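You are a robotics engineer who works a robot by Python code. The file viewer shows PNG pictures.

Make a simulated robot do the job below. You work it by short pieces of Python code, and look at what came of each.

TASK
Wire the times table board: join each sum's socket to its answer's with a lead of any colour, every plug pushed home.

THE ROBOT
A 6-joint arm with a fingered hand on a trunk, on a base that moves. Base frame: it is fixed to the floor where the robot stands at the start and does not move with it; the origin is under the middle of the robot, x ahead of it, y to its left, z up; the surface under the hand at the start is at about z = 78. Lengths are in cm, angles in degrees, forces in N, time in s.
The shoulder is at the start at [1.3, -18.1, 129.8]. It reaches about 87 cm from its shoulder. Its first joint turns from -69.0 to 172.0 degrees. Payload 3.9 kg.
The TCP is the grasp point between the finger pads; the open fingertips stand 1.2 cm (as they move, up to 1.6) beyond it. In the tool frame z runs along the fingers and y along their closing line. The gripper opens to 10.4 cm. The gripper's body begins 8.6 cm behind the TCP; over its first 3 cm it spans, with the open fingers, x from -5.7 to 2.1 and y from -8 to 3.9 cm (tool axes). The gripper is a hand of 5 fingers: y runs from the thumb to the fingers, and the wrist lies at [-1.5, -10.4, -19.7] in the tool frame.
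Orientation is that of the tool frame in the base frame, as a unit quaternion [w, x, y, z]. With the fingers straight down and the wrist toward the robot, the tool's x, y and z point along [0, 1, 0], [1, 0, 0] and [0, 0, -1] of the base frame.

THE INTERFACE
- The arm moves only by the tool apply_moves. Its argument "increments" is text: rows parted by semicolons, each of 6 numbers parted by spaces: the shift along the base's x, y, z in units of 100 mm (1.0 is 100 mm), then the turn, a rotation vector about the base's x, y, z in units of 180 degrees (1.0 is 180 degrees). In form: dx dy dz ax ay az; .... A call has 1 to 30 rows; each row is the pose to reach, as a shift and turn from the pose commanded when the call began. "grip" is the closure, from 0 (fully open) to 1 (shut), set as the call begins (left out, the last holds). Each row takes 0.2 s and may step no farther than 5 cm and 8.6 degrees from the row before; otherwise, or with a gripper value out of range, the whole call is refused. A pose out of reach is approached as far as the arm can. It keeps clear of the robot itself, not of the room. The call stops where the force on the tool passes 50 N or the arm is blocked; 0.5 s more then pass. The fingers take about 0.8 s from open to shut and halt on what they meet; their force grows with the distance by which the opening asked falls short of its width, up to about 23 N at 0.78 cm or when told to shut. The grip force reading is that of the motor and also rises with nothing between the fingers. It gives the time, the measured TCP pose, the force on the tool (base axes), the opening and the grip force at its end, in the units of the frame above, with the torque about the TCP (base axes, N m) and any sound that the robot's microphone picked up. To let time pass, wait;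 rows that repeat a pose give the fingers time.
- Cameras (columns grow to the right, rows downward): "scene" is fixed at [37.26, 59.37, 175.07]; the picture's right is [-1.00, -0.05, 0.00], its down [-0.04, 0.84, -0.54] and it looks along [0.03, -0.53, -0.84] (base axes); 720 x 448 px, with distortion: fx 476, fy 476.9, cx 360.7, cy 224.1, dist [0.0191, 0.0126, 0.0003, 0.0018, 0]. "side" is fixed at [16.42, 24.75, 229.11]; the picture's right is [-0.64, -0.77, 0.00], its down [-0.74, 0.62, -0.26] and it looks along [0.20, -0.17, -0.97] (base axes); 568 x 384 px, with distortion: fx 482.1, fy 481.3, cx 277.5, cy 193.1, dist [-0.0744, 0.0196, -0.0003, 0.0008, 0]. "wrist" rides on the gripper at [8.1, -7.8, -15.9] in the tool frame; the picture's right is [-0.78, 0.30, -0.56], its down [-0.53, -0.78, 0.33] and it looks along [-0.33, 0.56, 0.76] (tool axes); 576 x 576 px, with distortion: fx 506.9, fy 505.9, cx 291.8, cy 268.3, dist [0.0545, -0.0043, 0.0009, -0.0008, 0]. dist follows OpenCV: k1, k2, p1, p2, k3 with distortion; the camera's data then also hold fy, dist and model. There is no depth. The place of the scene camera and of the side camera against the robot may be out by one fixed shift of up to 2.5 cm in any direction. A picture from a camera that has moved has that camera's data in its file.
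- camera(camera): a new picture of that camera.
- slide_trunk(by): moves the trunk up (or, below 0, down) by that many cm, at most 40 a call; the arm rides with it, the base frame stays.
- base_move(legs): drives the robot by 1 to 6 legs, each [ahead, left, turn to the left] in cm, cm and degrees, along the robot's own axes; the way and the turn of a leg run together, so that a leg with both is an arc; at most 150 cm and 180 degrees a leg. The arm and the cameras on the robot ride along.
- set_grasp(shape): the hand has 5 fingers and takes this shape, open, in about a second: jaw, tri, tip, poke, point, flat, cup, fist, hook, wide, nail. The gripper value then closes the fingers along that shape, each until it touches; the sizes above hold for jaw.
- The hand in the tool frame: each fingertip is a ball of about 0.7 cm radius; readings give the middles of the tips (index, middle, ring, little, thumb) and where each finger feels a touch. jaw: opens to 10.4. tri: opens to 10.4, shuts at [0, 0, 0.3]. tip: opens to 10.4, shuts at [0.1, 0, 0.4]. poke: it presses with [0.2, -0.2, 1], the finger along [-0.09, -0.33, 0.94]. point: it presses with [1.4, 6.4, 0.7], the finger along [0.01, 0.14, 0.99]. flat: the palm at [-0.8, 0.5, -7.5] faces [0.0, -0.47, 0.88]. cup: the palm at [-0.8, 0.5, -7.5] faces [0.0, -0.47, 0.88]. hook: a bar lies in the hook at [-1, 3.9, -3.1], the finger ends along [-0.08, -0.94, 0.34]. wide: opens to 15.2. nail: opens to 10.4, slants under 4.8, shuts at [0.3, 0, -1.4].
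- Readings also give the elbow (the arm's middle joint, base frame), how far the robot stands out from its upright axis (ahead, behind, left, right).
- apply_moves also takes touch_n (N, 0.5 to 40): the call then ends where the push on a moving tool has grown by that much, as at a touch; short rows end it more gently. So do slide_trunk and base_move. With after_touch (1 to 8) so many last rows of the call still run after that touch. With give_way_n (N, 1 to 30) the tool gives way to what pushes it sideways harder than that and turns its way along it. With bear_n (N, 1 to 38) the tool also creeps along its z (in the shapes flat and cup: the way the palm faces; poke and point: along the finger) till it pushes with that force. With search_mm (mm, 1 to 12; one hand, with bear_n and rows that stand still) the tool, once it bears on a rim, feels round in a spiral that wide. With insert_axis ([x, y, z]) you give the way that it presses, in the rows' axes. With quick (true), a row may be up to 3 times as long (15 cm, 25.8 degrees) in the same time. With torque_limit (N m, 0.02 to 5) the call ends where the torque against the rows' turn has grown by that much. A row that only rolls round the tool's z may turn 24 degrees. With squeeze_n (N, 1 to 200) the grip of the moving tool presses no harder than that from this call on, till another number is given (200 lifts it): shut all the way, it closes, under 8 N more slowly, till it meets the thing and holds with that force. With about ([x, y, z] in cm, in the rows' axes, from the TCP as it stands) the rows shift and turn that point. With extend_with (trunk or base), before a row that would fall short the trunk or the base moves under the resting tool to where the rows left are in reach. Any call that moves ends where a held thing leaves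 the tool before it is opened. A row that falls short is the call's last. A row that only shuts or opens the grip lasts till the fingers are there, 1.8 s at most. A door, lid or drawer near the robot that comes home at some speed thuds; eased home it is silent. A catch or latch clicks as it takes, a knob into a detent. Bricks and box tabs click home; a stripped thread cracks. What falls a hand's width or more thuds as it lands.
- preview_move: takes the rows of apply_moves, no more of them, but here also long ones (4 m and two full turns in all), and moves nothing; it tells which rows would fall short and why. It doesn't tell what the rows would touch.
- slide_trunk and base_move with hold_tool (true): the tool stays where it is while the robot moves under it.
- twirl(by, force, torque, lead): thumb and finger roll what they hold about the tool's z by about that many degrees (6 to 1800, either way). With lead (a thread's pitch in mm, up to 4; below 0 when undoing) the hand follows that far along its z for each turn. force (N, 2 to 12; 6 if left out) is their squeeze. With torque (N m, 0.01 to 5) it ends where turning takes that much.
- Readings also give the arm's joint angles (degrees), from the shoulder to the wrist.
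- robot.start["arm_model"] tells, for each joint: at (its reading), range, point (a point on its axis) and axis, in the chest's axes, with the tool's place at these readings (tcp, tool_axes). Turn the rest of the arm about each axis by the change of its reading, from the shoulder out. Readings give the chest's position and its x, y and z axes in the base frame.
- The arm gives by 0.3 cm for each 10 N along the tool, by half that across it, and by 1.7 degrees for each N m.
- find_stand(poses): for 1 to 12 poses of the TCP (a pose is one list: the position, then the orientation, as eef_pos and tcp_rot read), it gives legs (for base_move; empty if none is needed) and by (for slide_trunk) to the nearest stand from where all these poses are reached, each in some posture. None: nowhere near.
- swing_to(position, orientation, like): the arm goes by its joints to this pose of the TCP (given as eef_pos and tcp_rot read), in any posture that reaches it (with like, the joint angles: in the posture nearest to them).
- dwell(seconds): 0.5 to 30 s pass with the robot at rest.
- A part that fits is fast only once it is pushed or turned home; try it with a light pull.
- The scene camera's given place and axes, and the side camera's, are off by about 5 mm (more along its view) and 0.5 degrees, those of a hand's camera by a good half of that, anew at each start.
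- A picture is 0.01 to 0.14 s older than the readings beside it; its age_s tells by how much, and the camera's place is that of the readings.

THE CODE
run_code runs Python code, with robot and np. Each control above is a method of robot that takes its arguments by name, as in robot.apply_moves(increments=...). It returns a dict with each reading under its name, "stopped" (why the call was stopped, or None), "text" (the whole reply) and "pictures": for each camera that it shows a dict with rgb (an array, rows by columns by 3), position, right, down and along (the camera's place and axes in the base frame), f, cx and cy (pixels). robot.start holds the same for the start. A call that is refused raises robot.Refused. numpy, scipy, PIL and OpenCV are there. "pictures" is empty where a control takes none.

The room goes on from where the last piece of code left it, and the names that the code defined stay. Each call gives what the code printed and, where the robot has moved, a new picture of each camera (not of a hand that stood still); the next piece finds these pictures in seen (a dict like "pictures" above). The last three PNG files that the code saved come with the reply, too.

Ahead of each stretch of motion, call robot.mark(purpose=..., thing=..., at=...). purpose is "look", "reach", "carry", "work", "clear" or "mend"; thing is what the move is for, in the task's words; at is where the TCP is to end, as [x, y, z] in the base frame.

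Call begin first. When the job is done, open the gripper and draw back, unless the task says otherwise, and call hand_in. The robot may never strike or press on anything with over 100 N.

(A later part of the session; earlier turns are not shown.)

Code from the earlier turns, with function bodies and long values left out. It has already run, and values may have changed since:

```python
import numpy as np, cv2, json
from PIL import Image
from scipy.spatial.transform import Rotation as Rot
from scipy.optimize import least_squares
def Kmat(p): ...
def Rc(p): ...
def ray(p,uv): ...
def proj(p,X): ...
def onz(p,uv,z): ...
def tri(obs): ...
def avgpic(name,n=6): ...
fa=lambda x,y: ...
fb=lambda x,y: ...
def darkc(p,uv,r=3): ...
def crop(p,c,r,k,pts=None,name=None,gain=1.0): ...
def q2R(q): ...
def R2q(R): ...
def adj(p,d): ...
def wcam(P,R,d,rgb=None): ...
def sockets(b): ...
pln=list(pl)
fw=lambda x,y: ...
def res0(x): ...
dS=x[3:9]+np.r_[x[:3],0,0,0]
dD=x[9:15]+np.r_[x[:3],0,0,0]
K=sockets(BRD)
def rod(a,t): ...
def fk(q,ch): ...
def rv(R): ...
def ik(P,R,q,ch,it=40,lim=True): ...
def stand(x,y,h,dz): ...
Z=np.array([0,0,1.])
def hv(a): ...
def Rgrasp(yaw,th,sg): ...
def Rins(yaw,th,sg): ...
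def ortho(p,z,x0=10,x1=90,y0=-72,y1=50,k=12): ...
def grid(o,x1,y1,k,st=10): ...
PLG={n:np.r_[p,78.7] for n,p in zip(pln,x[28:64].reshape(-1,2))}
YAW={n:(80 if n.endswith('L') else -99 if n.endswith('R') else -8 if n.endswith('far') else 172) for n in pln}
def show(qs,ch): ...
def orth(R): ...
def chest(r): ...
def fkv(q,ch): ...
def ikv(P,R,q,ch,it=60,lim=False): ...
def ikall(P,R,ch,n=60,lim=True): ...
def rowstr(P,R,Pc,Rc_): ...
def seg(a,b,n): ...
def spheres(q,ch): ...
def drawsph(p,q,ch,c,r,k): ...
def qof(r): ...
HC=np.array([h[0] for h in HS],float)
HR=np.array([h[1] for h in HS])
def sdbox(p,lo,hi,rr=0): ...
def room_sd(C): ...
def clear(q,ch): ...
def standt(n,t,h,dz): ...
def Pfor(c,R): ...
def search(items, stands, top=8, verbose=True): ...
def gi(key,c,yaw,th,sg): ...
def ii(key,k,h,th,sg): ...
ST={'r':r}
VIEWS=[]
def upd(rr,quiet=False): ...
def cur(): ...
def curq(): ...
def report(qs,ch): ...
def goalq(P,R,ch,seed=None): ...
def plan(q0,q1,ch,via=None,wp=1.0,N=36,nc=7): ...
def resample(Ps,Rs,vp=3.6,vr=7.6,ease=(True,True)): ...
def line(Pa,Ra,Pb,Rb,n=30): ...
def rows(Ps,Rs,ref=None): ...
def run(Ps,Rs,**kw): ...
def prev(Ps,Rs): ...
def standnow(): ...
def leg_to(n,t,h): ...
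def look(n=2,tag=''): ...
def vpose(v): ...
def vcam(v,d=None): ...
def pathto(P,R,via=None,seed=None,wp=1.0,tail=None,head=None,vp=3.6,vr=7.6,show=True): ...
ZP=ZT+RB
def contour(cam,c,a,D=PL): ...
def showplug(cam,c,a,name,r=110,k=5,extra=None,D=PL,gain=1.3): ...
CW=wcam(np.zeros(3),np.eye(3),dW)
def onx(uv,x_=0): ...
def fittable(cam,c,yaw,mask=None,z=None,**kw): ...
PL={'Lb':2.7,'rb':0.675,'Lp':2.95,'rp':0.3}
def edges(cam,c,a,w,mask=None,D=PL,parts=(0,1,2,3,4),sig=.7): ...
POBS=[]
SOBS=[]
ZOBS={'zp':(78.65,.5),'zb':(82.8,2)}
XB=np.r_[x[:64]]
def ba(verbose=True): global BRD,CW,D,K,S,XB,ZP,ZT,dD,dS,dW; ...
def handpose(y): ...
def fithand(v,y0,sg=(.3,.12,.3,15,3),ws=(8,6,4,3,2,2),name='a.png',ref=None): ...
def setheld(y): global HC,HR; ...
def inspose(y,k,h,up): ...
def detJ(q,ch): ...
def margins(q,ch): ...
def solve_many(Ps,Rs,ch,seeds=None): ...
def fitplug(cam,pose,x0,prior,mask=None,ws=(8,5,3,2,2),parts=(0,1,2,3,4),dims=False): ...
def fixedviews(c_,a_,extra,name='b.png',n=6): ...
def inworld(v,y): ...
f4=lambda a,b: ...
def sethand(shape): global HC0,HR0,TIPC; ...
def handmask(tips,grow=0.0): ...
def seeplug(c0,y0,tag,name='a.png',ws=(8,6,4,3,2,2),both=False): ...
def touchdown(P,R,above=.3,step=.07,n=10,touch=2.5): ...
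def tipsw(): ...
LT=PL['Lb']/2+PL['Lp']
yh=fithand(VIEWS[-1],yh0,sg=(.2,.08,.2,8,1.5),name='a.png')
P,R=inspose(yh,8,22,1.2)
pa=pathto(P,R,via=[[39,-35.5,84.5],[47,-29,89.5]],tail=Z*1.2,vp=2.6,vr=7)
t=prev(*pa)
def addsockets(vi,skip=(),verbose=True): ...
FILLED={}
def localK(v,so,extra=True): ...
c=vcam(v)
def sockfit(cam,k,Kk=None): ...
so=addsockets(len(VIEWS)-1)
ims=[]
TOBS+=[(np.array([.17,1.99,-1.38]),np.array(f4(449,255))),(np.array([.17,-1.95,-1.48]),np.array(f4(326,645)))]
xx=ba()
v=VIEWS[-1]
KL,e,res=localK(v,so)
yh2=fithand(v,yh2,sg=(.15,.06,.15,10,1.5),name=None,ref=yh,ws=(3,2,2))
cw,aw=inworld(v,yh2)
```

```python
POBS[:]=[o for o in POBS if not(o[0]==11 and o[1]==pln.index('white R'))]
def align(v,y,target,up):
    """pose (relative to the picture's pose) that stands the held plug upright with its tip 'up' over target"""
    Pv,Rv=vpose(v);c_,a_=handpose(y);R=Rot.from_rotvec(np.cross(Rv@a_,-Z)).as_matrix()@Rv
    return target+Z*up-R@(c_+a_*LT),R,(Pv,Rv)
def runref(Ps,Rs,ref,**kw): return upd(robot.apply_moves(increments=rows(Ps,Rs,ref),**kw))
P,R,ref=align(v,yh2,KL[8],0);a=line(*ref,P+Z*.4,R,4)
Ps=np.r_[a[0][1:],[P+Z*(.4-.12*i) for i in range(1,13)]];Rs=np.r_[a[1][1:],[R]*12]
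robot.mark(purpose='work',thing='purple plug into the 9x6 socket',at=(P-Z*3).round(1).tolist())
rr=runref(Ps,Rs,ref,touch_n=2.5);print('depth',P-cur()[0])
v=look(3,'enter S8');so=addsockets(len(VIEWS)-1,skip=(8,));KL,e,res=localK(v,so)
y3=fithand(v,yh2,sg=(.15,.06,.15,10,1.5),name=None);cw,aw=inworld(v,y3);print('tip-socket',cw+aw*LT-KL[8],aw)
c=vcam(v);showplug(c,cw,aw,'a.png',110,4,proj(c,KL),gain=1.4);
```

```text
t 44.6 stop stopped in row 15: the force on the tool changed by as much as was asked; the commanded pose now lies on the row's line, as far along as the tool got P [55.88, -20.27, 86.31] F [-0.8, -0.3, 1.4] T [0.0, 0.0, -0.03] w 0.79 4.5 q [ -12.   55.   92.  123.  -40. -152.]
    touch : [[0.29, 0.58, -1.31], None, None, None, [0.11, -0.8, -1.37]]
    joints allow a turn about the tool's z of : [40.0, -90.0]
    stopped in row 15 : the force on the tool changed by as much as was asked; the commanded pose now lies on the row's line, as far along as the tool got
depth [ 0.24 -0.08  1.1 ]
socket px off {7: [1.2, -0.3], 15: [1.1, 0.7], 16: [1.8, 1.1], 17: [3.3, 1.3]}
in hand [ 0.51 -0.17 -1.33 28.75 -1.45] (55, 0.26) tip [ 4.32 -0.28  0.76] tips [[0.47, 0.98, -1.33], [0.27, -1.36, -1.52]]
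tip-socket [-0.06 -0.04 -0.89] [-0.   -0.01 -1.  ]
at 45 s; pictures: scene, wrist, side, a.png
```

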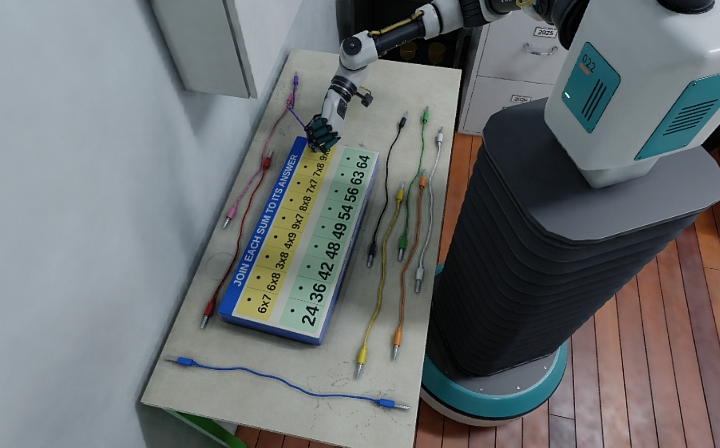

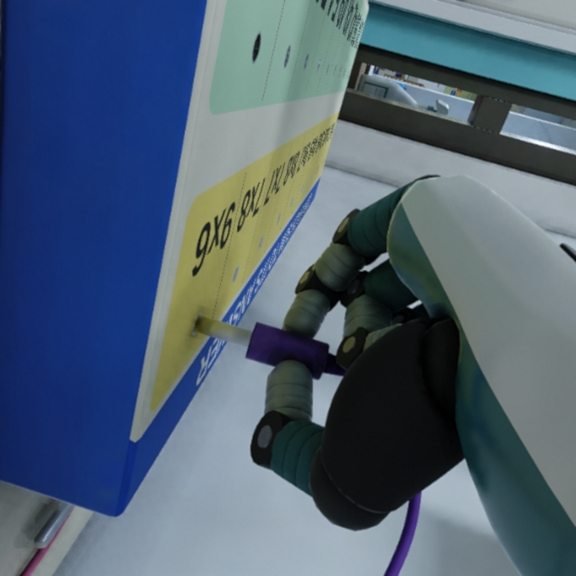

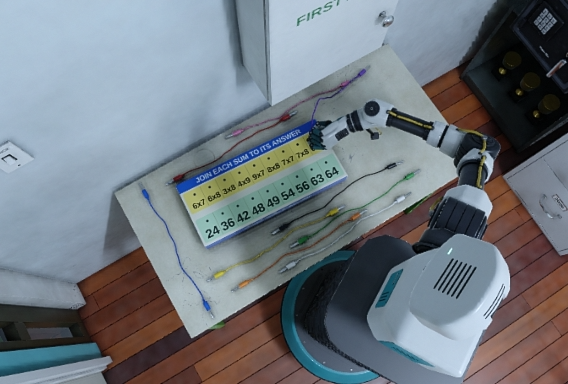

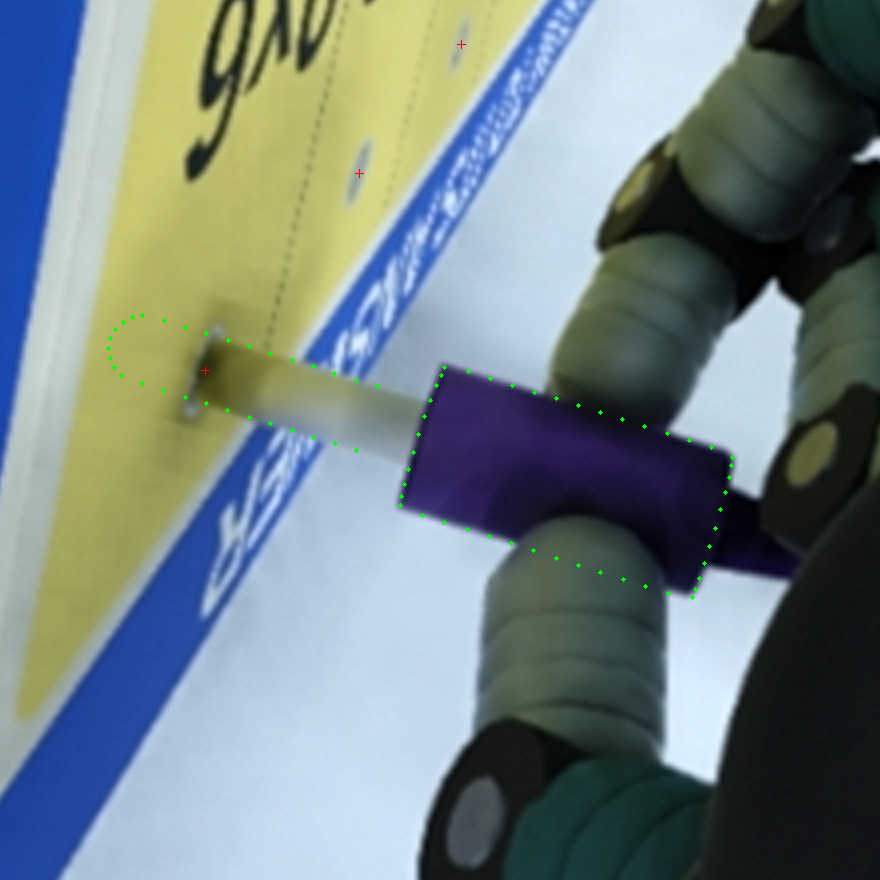

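```python
Pa,Ra=cur()
rr=run([Pa-Z*.15*i for i in range(1,8)],[Ra]*7,touch_n=7,squeeze_n=9);print('moved',cur()[0]-Pa,rr['fingertips'])
def seein(y,k,tag,name='a.png',sg=(.3,.08,.3,10,2)):
    v=look(3,tag);so=addsockets(len(VIEWS)-1,skip=(k,),verbose=False);KL=localK(v,so)[0] if so else K
    y3=fithand(v,y,sg=sg,name=None);cw,aw=inworld(v,y3);print('tip-socket',cw+aw*LT-KL[k],'axis',aw,'gap under body %.2f'%((cw+aw*PL['Lb']/2)[2]-KL[k][2]))
    c=vcam(v)
    if name:showplug(c,cw,aw,name,110,4,proj(c,KL),gain=1.4)
    return y3
y3=seein(y3,8,'push1')
```

```text
t 46.5 stop None P [55.79, -20.3, 85.47] F [0.5, -2.8, 4.7] T [0.0, 0.03, 0.0] w 0.77 9.2 q [ -11.   53.   91.  122.  -41. -152.]
    touch : [[0.32, 0.54, -1.25], None, None, None, [0.17, -0.73, -1.39]]
    joints allow a turn about the tool's z of : [40.0, -90.0]
moved [-0.09 -0.03 -0.84] [[0.38, 0.98, -1.34], [-0.9, -0.18, -5.75], [-2.54, -0.42, -6.49], [-3.79, -0.62, -6.98], [0.27, -1.36, -1.52]]
in hand [ 0.41 -0.17 -1.32 30.65 -1.49] (43, 0.32) tip [ 4.15 -0.29  0.9 ] tips [[0.38, 0.98, -1.34], [0.27, -1.36, -1.52]]
tip-socket [ 0.05  0.01 -1.65] axis [ 0.03  0.   -1.  ] gap under body 1.35
at 47 s; pictures: scene, wrist, side, a.png
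```

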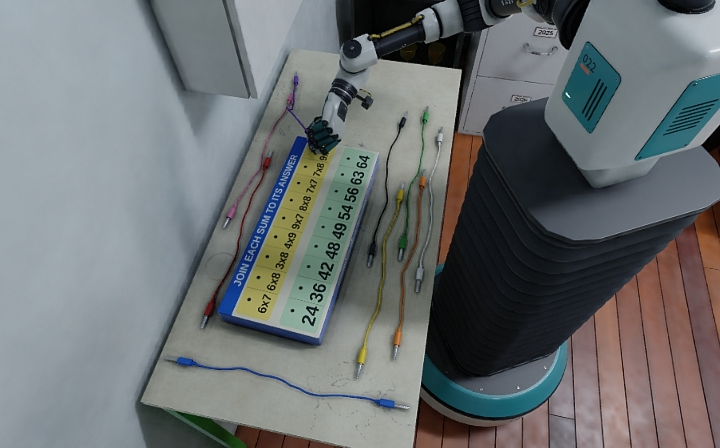

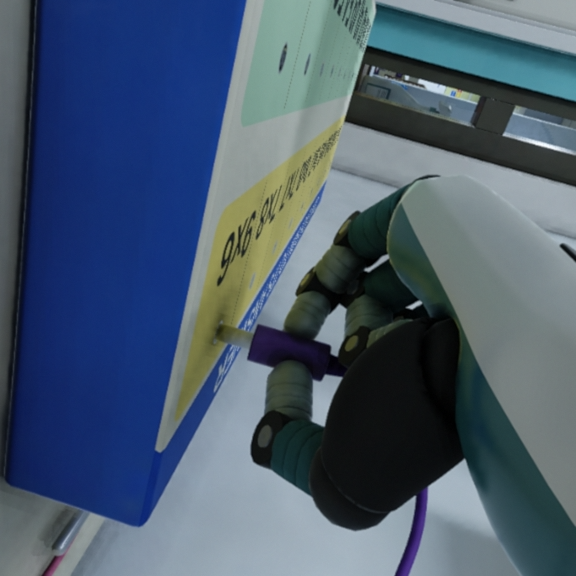

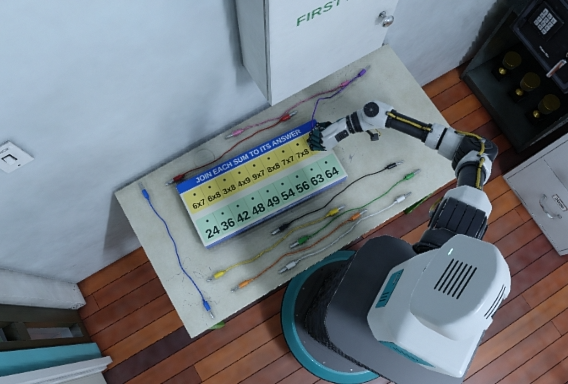

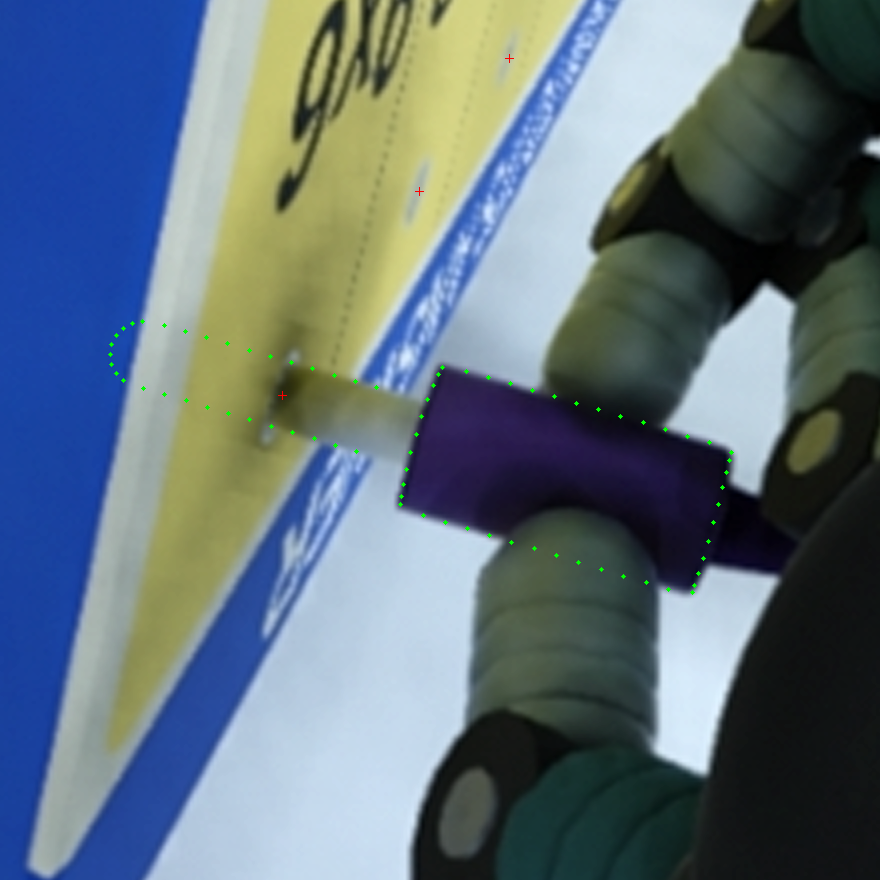

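```python
Pa,Ra=cur()
rr=run([Pa-Z*.15*i+np.array([0,-.04,0]) for i in range(1,15)],[Ra]*14,touch_n=7,squeeze_n=13);print('moved',cur()[0]-Pa,rr['fingertips'])
y3=seein(y3,8,'push2')
```

```text
t 48.4 stop stopped in row 7: the force on the tool changed by as much as was asked; the commanded pose now lies on the row's line, as far along as the tool got P [55.88, -20.44, 85.11] F [-0.9, -0.6, 2.4] T [-0.01, 0.01, 0.01] w 0.76 13.1 q [ -11.   53.   90.  121.  -42. -153.]
    touch : [[0.42, 0.55, -1.35], None, None, None, [0.12, -0.78, -1.41]]
    joints allow a turn about the tool's z of : [40.0, -90.0]
    stopped in row 7 : the force on the tool changed by as much as was asked; the commanded pose now lies on the row's line, as far along as the tool got
moved [ 0.09 -0.14 -0.36] [[0.34, 1.04, -1.33], [-0.91, -0.18, -5.87], [-2.54, -0.55, -6.51], [-3.79, -0.62, -6.98], [0.23, -1.28, -1.57]]
in hand [ 0.33 -0.16 -1.45 28.28 -1.2 ] (40, 0.4) tip [ 4.16 -0.25  0.61] tips [[0.34, 1.04, -1.33], [0.23, -1.28, -1.57]]
tip-socket [-0.12 -0.12 -1.92] axis [-0.01 -0.01 -1.  ] gap under body 1.08
at 48 s; pictures: scene, wrist, side, a.png
```

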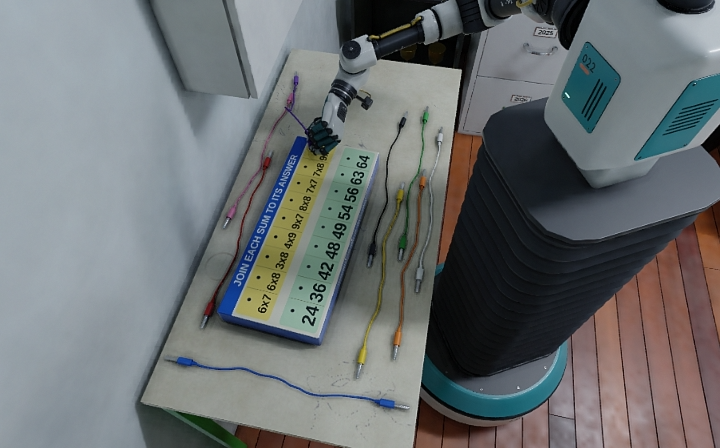

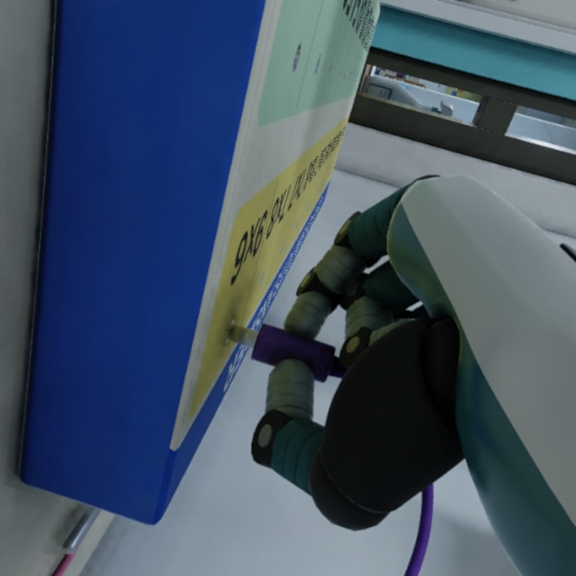

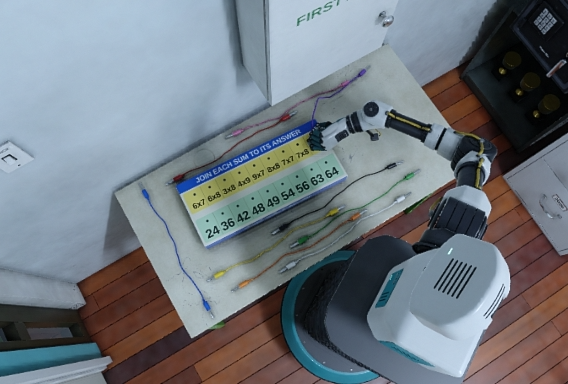

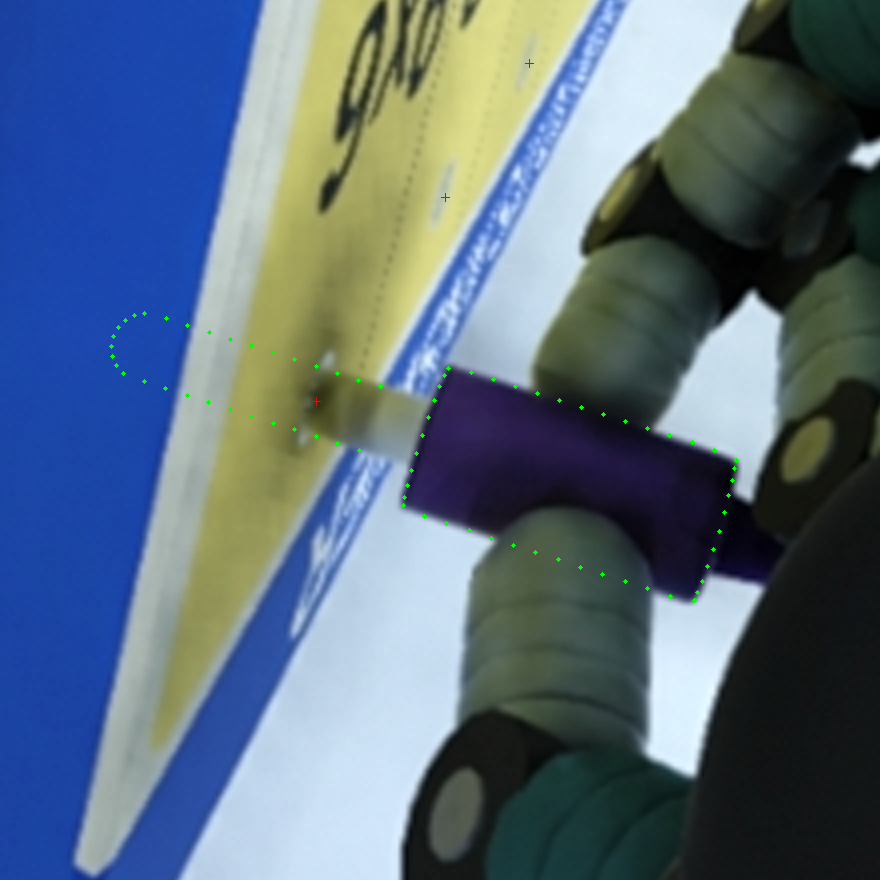

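```python
P1,Ra=cur()
for i in range(5):
    Pa=cur()[0];rr=upd(robot.apply_moves(increments=rows([Pa-Z*.15,Pa-Z*.3],[Ra]*2),squeeze_n=20))
    v=look(1,'push');y3=fithand(v,y3,sg=(.3,.08,.3,3,1),name=None);cw,aw=inworld(v,y3);print('   gap %.2f'%((cw+aw*PL['Lb']/2)[2]-K[8][2]-.05))
    if rr['contact_force'][2]>19 or rr['stopped'] or 'heard' in rr:break
y3=seein(y3,8,'push3',sg=(.3,.08,.3,3,1))
```

```text
t 49.1 stop None P [55.84, -20.39, 85.1] F [-0.2, -0.9, 8.4] T [-0.02, 0.04, 0.0] w 0.69 20.0 q [ -11.   52.   90.  121.  -42. -153.]
    touch : [[0.55, 0.42, -1.05], None, None, None, [0.22, -0.77, -1.33]]
    joints allow a turn about the tool's z of : [40.0, -90.0]
in hand [ 0.32 -0.17 -1.43 28.47 -1.23] (39, 0.26) tip [ 4.14 -0.26  0.64] tips [[0.39, 1.0, -1.27], [0.23, -1.28, -1.57]]
   gap 1.16
t 49.7 stop None P [55.78, -20.38, 84.99] F [-0.3, -3.6, 13.0] T [-0.01, 0.13, 0.01] w 0.7 20.2 q [ -10.   52.   90.  121.  -42. -152.]
    touch : [[0.53, 0.46, -1.08], None, None, None, [0.2, -0.74, -1.27]]
    joints allow a turn about the tool's z of : [40.0, -80.0]
in hand [ 0.26 -0.17 -1.48 29.15 -1.51] (38, 0.26) tip [ 4.06 -0.28  0.64] tips [[0.39, 1.0, -1.27], [0.12, -1.25, -1.59]]
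   gap 1.05
t 50.6 stop None P [55.94, -20.44, 84.51] F [-2.2, -3.4, 12.2] T [0.01, 0.13, 0.04] w 0.72 20.1 q [ -10.   52.   89.  120.  -43. -153.]
    touch : [[0.48, 0.54, -1.24], None, None, None, [0.22, -0.84, -1.4]]
    joints allow a turn about the tool's z of : [40.0, -80.0]
in hand [ 0.22 -0.16 -1.48 28.64 -1.54] (33, 0.29) tip [ 4.04 -0.27  0.6 ] tips [[0.39, 1.0, -1.27], [0.12, -1.25, -1.59]]
   gap 0.73
t 51.4 stop None P [55.95, -20.4, 84.22] F [-1.0, -5.0, 10.7] T [-0.09, 0.08, 0.04] w 0.73 20.1 q [ -10.   51.   89.  120.  -43. -153.]
    touch : [[0.4, 0.5, -1.2], None, None, None, [0.19, -0.85, -1.29]]
    joints allow a turn about the tool's z of : [40.0, -80.0]
in hand [ 0.22 -0.15 -1.47 28.17 -1.15] (30, 0.27) tip [ 4.05 -0.24  0.58] tips [[0.41, 0.93, -1.44], [0.12, -1.25, -1.59]]
   gap 0.40
t 52.0 stop None P [55.89, -20.37, 83.97] F [-0.7, -3.4, 10.8] T [-0.05, 0.1, 0.04] w 0.77 20.0 q [ -10.   50.   88.  120.  -43. -154.]
    touch : [[0.41, 0.51, -1.23], None, None, None, [0.34, -0.79, -1.29]]
    joints allow a turn about the tool's z of : [40.0, -80.0]
    heard : snap
in hand [ 0.21 -0.15 -1.47 28.79 -1.19] (32, 0.25) tip [ 4.02 -0.24  0.62] tips [[0.41, 0.93, -1.44], [0.15, -1.32, -1.55]]
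   gap 0.15
in hand [ 0.21 -0.15 -1.47 29.19 -1.25] (32, 0.26) tip [ 4.01 -0.25  0.65] tips [[0.41, 0.93, -1.44], [0.15, -1.32, -1.55]]
tip-socket [-0.05 -0.13 -2.9 ] axis [ 0.   -0.01 -1.  ] gap under body 0.10
at 52 s; pictures: scene, wrist, side, a.png
```

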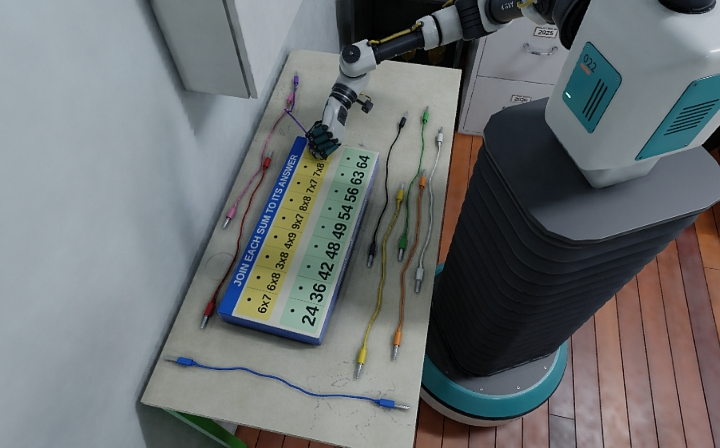

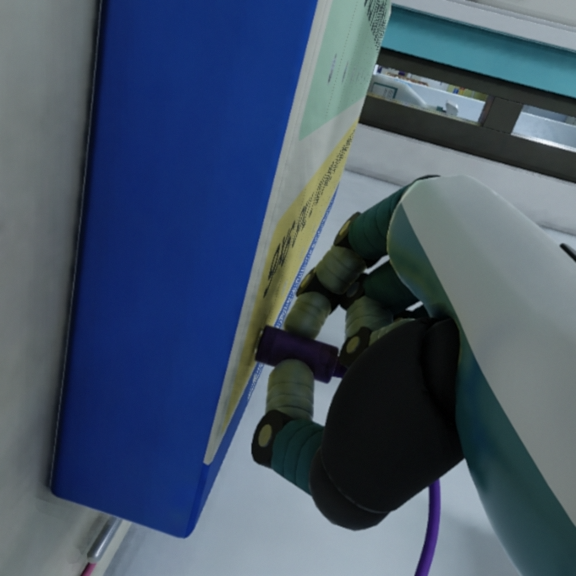

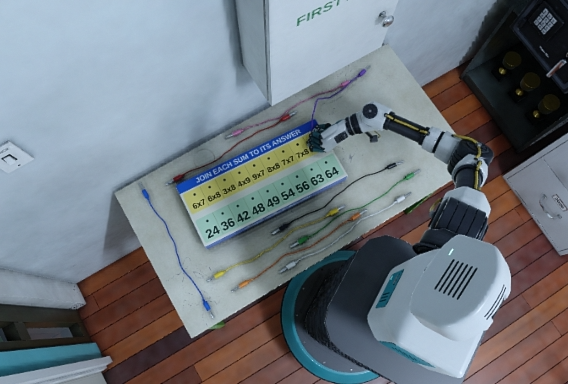

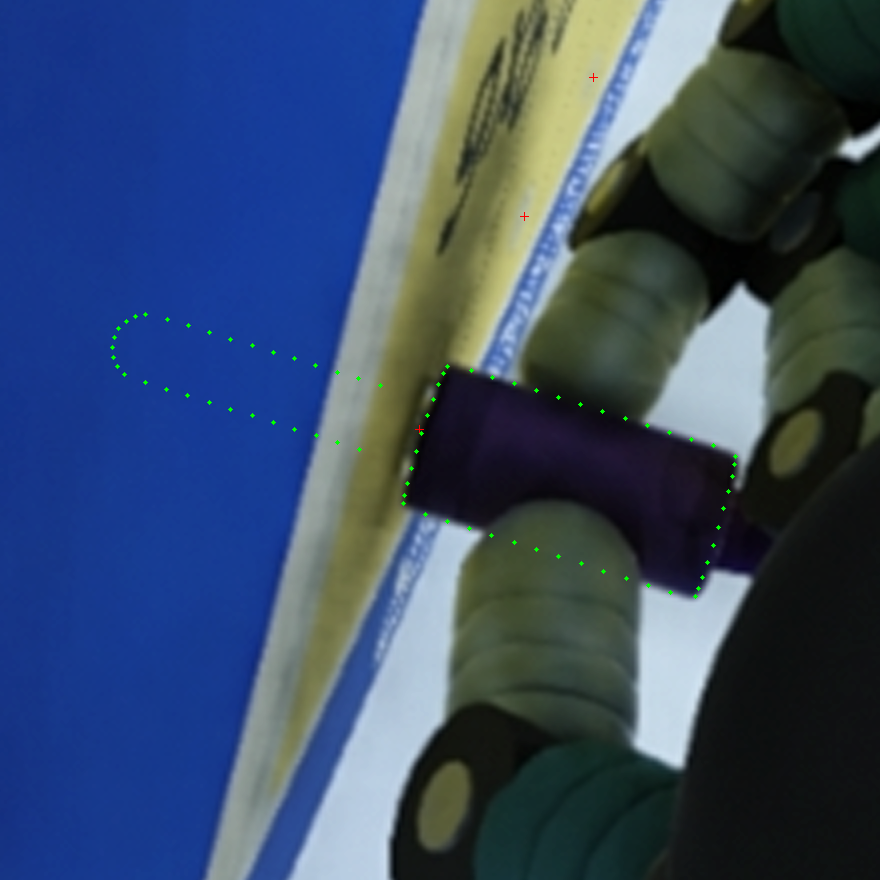

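```python
Pa,Ra=cur();rr=upd(robot.apply_moves(increments=rows([Pa-Z*.15,Pa-Z*.3],[Ra]*2)))
y3=seein(y3,8,'home',name='a.png',sg=(.3,.08,.3,3,1));Fz=rr['contact_force'][2]
Pa,Ra=cur();up=(Fz+3)/22
rr=upd(robot.apply_moves(increments=rows([Pa+Z*up*.5,Pa+Z*up,Pa+Z*up],[Ra]*3)))
y3=seein(y3,8,'pull',name='b.png',sg=(.3,.08,.3,3,1))
```

```text
t 52.7 stop None P [55.86, -20.33, 83.78] F [-1.5, -4.9, 16.3] T [-0.08, 0.12, 0.04] w 0.77 19.8 q [  -9.   50.   88.  120.  -44. -154.]
    touch : [[0.4, 0.6, -1.25], None, None, None, [0.27, -0.78, -1.35]]
    joints allow a turn about the tool's z of : [40.0, -80.0]
in hand [ 0.21 -0.15 -1.51 29.6  -1.1 ] (30, 0.25) tip [ 3.99 -0.24  0.64] tips [[0.41, 0.93, -1.44], [0.15, -1.32, -1.55]]
tip-socket [-0.04 -0.03 -3.01] axis [ 0.01 -0.   -1.  ] gap under body -0.01
t 53.5 stop None P [55.93, -20.32, 84.07] F [-0.6, -2.8, 0.3] T [-0.07, -0.1, 0.05] w 0.71 20.1 q [ -10.   51.   89.  120.  -43. -153.]
    touch : [[0.53, 0.52, -1.17], None, None, None, [0.47, -0.79, -1.25]]
    joints allow a turn about the tool's z of : [40.0, -80.0]
in hand [ 0.35 -0.17 -1.41 29.51 -0.95] (32, 0.25) tip [ 4.13 -0.24  0.73] tips [[0.41, 0.93, -1.44], [0.31, -1.25, -1.49]]
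tip-socket [-0.09 -0.07 -3.02] axis [ 0. -0. -1.] gap under body -0.02
at 54 s; pictures: scene, wrist, side, a.png, b.png
```

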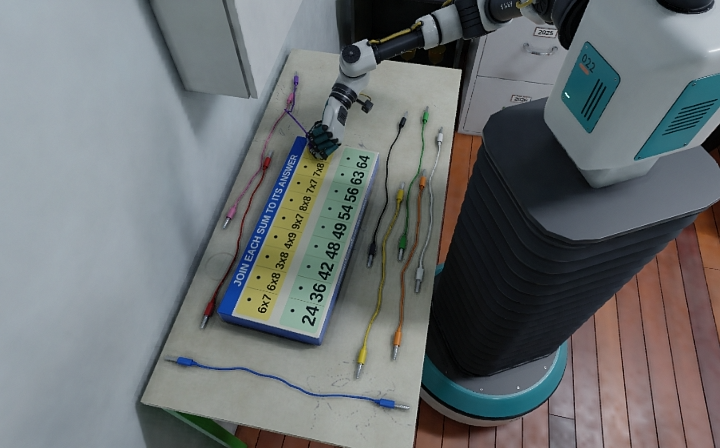

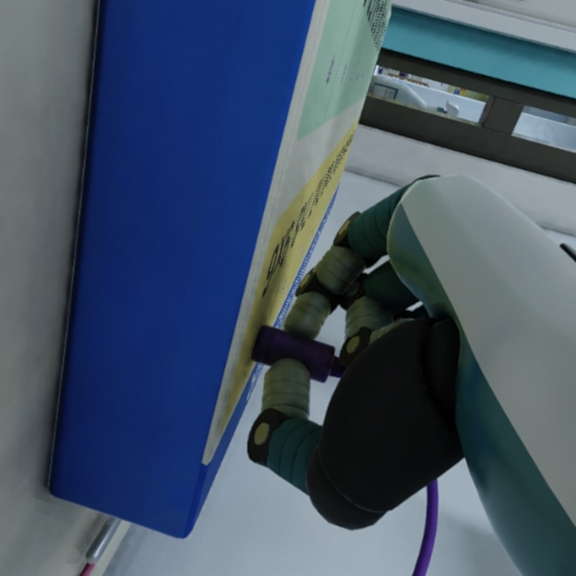

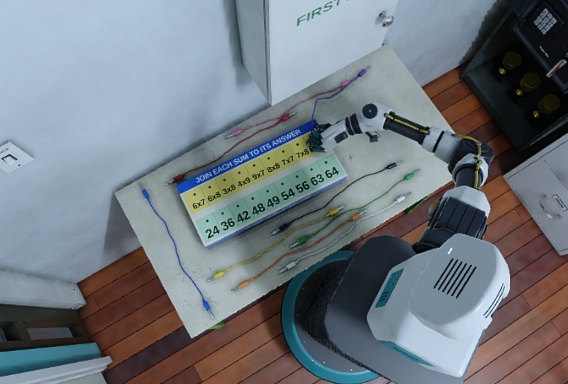

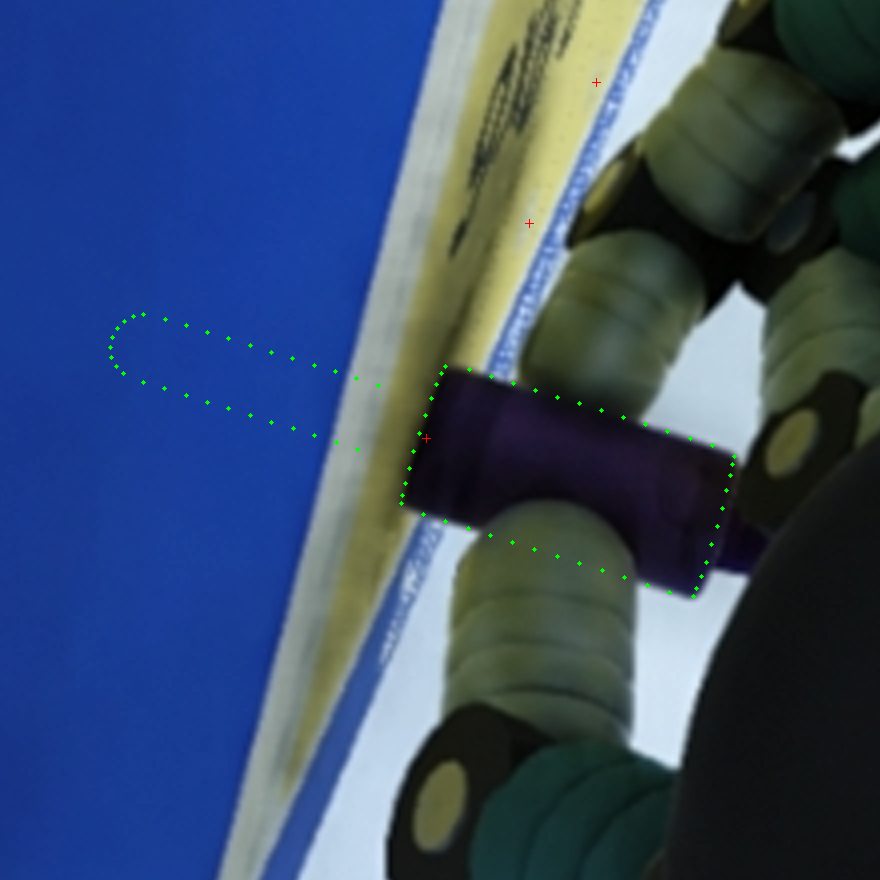

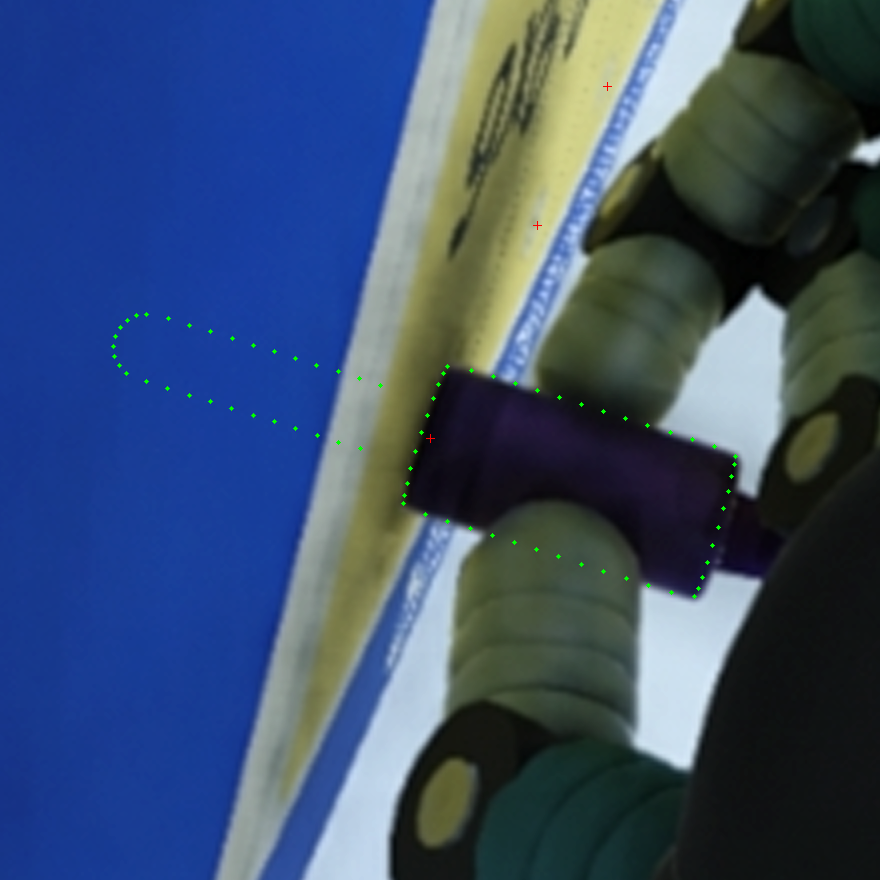

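```python
Pa,Ra=cur();rr=upd(robot.apply_moves(increments=rows([Pa+Z*.2]*3,[Ra]*3)))
y3=seein(y3,8,'pull',name=None,sg=(.3,.08,.3,3,1));FILLED[8]='purple'
def fixed(n=6):
    ST['scene']=adj(avgpic('scene',n),dS);ST['side']=adj(avgpic('side',n),dD);return ST['scene'],ST['side']
def topview(x0,x1,y0,y1,z=None,k=20,name='a.png',st=5,stack='v'):
    o=[grid(np.clip(ortho(ST[c_],ZP if z is None else z,x0,x1,y0,y1,k)*1.2,0,255).astype(np.uint8),x1,y1,k,st) for c_ in('scene','side')]
    Image.fromarray(np.vstack(o) if stack=='v' else np.hstack(o)).save(name)
fixed();topview(48,76,-65,-15,k=24)
```

```text
t 54.2 stop None P [56.04, -20.29, 84.29] F [-1.4, -1.0, -4.9] T [-0.02, -0.11, 0.03] w 0.7 20.1 q [ -10.   51.   89.  120.  -43. -153.]
    mean force : [-0.9, -1.26, -5.29]
    touch : [[0.46, 0.46, -1.24], None, None, None, [0.52, -0.88, -1.26]]
    joints allow a turn about the tool's z of : [40.0, -80.0]
in hand [ 0.5  -0.22 -1.42 28.58 -0.67] (37, 0.25) tip [ 4.32 -0.28  0.66] tips [[0.41, 0.93, -1.44], [0.42, -1.29, -1.44]]
tip-socket [-0.12 -0.13 -3.01] axis [-0.01 -0.   -1.  ] gap under body -0.01
at 54 s; pictures: scene, wrist, side, a.png
```

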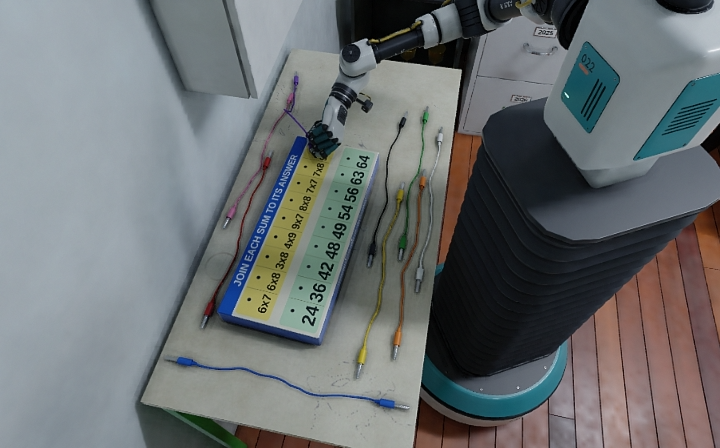

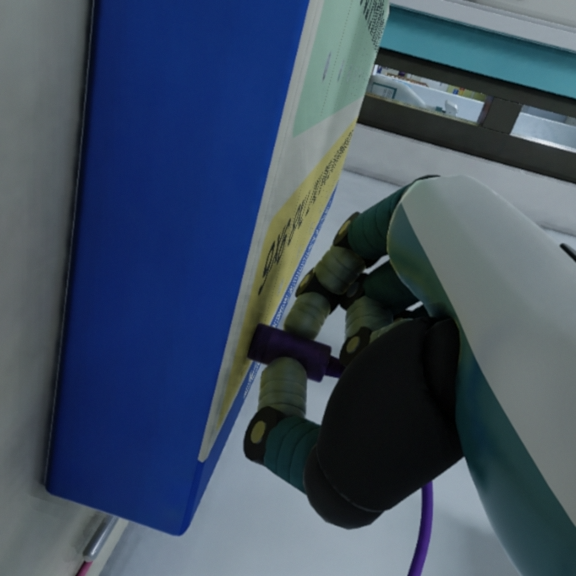

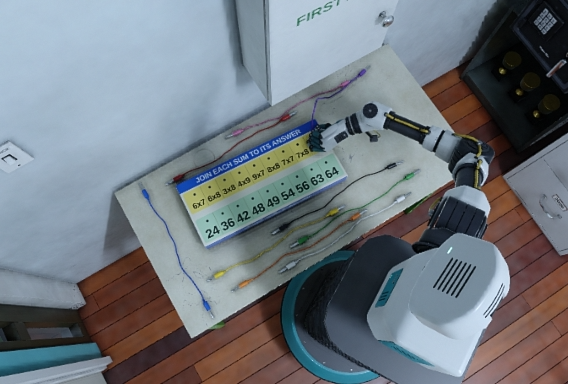

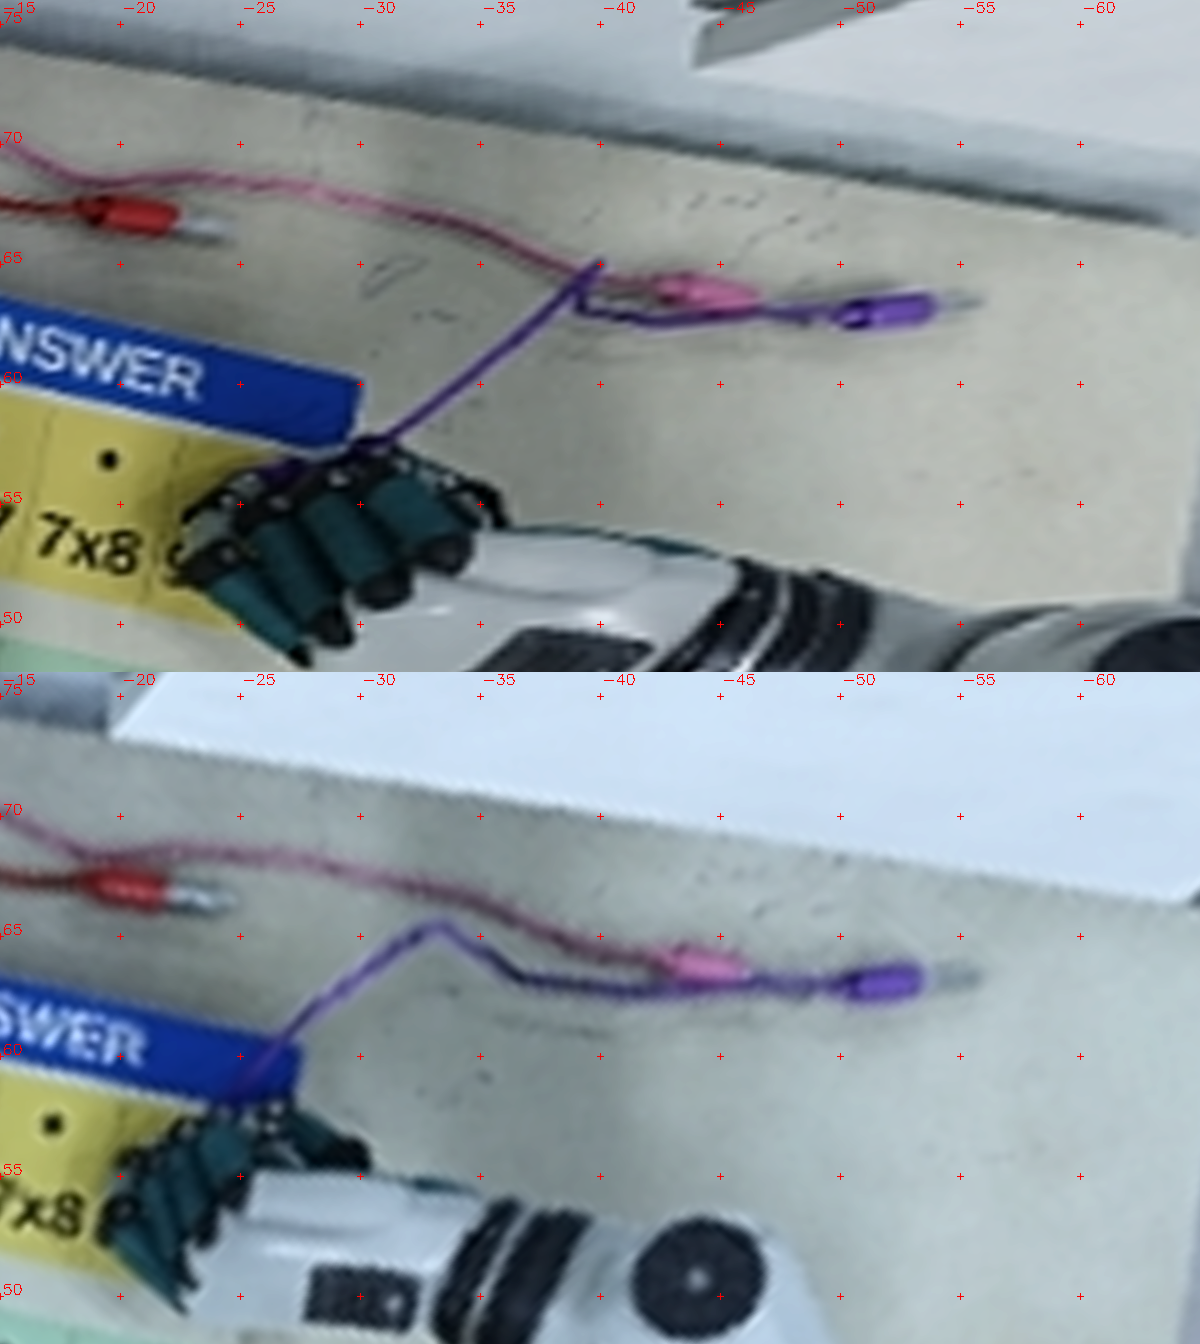

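```python
PLG['purple far']=np.array([63.05,-52.1,ZP]);YAW['purple far']=-87;setheld(None)
def gi(key,c,yaw,th,sg):
    R=Rgrasp(yaw,th,sg);return (key,('P' if sg>0 else 'M',th),[(Pfor(c+Z*.1,R),R),(Pfor(c+Z*5,R),R)])
def ii(key,k,h,th,sg):
    R=Rins(h,th,sg);return (key,h,[(Pfor(K[k]+Z*1.3,R),R),(Pfor(K[k]+Z*8,R),R)])
for th in(45,50):
    R=Rgrasp(-87,th,-1);print(th,(room_sd(HC@R.T+Pfor(PLG['purple far']+Z*.1,R))-HR[:,None]).min(0))
items=[gi('far',PLG['purple far'],-87,50,-1)]+[ii('A5',14,h,50,-1) for h in(-20,0,20,40,60,80)]
print(standnow())
o=search(items,[(1,t,h,dz) for t in(-14,-7,0,7,14,21) for h in(-10,0,10,20,30,40) for dz in(0,-5,-10,-15,-20)],8)
print([(a[1],round(a[0],1)) for a in o if a[1][1]==0 and a[1][2]==20])
```

```text
45 [ 0.28  0.75 16.99  7.82]
50 [ 0.26  0.77 17.7   7.34]
[ 0.53 -0.07 20.3  -0.09]
1.24 (1, 0, 30, -5)
     far ('M', 50) 1.2 [-10.  49.  59. -18. -39.  36.] [('M', 50)]
     A5 80 1.4 [-22.  18. 122.   7. -47.  67.] [80]
1.21 (1, 7, 20, -5)
     far ('M', 50) 1.2 [ 13.  42.  38. -25. -24.  21.] [('M', 50)]
     A5 80 1.4 [-20.  23. 122.  20. -47.  56.] [80]
1.12 (1, 0, 30, 0)
     far ('M', 50) 1.3 [  0.  42.  41. -32. -29.  43.] [('M', 50)]
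     A5 80 1.1 [-21.  14. 114.   7. -39.  63.] [80]
0.96 (1, 7, 30, -5)
     far ('M', 50) 1.3 [-10.  52.  46. -18. -27.  40.] [('M', 50)]
     A5 60 1.0 [-31.  20. 123. -16. -47.  98.] []
0.95 (1, 0, 40, 0)
     far ('M', 50) 1.6 [-20.  49.  47. -25. -32.  59.] [('M', 50)]
     A5 60 0.9 [-29.  12. 113. -30. -43. 109.] []
0.89 (1, 7, 20, -10)
     far ('M', 50) 1.3 [  6.  48.  55. -11. -35.  14.] [('M', 50)]
     A5 80 0.9 [-19.  29. 129.  20. -53.  64.] []
0.71 (1, -7, 40, 0)
     far ('M', 50) 1.5 [-17.  46.  57. -23. -43.  51.] [('M', 50)]
     A5 80 0.7 [-21.  12. 112.  -6. -40.  77.] []
0.64 (1, 14, 0, -15)
     far ('M', 50) 0.6 [ 51.  29.  21. -18. -21. -21.] []
     A5 80 1.1 [  3.  15. 126.  35. -77.  38.] [80]
[((1, 0, 20, -15), np.float64(-0.4)), ((1, 0, 20, -10), np.float64(-0.6)), ((1, 0, 20, -5), np.float64(-0.7)), ((1, 0, 20, 0), np.float64(-0.9)), ((1, 0, 20, -20), np.float64(-2.0))]
at 54 s; pictures: none, as the robot has not moved
```

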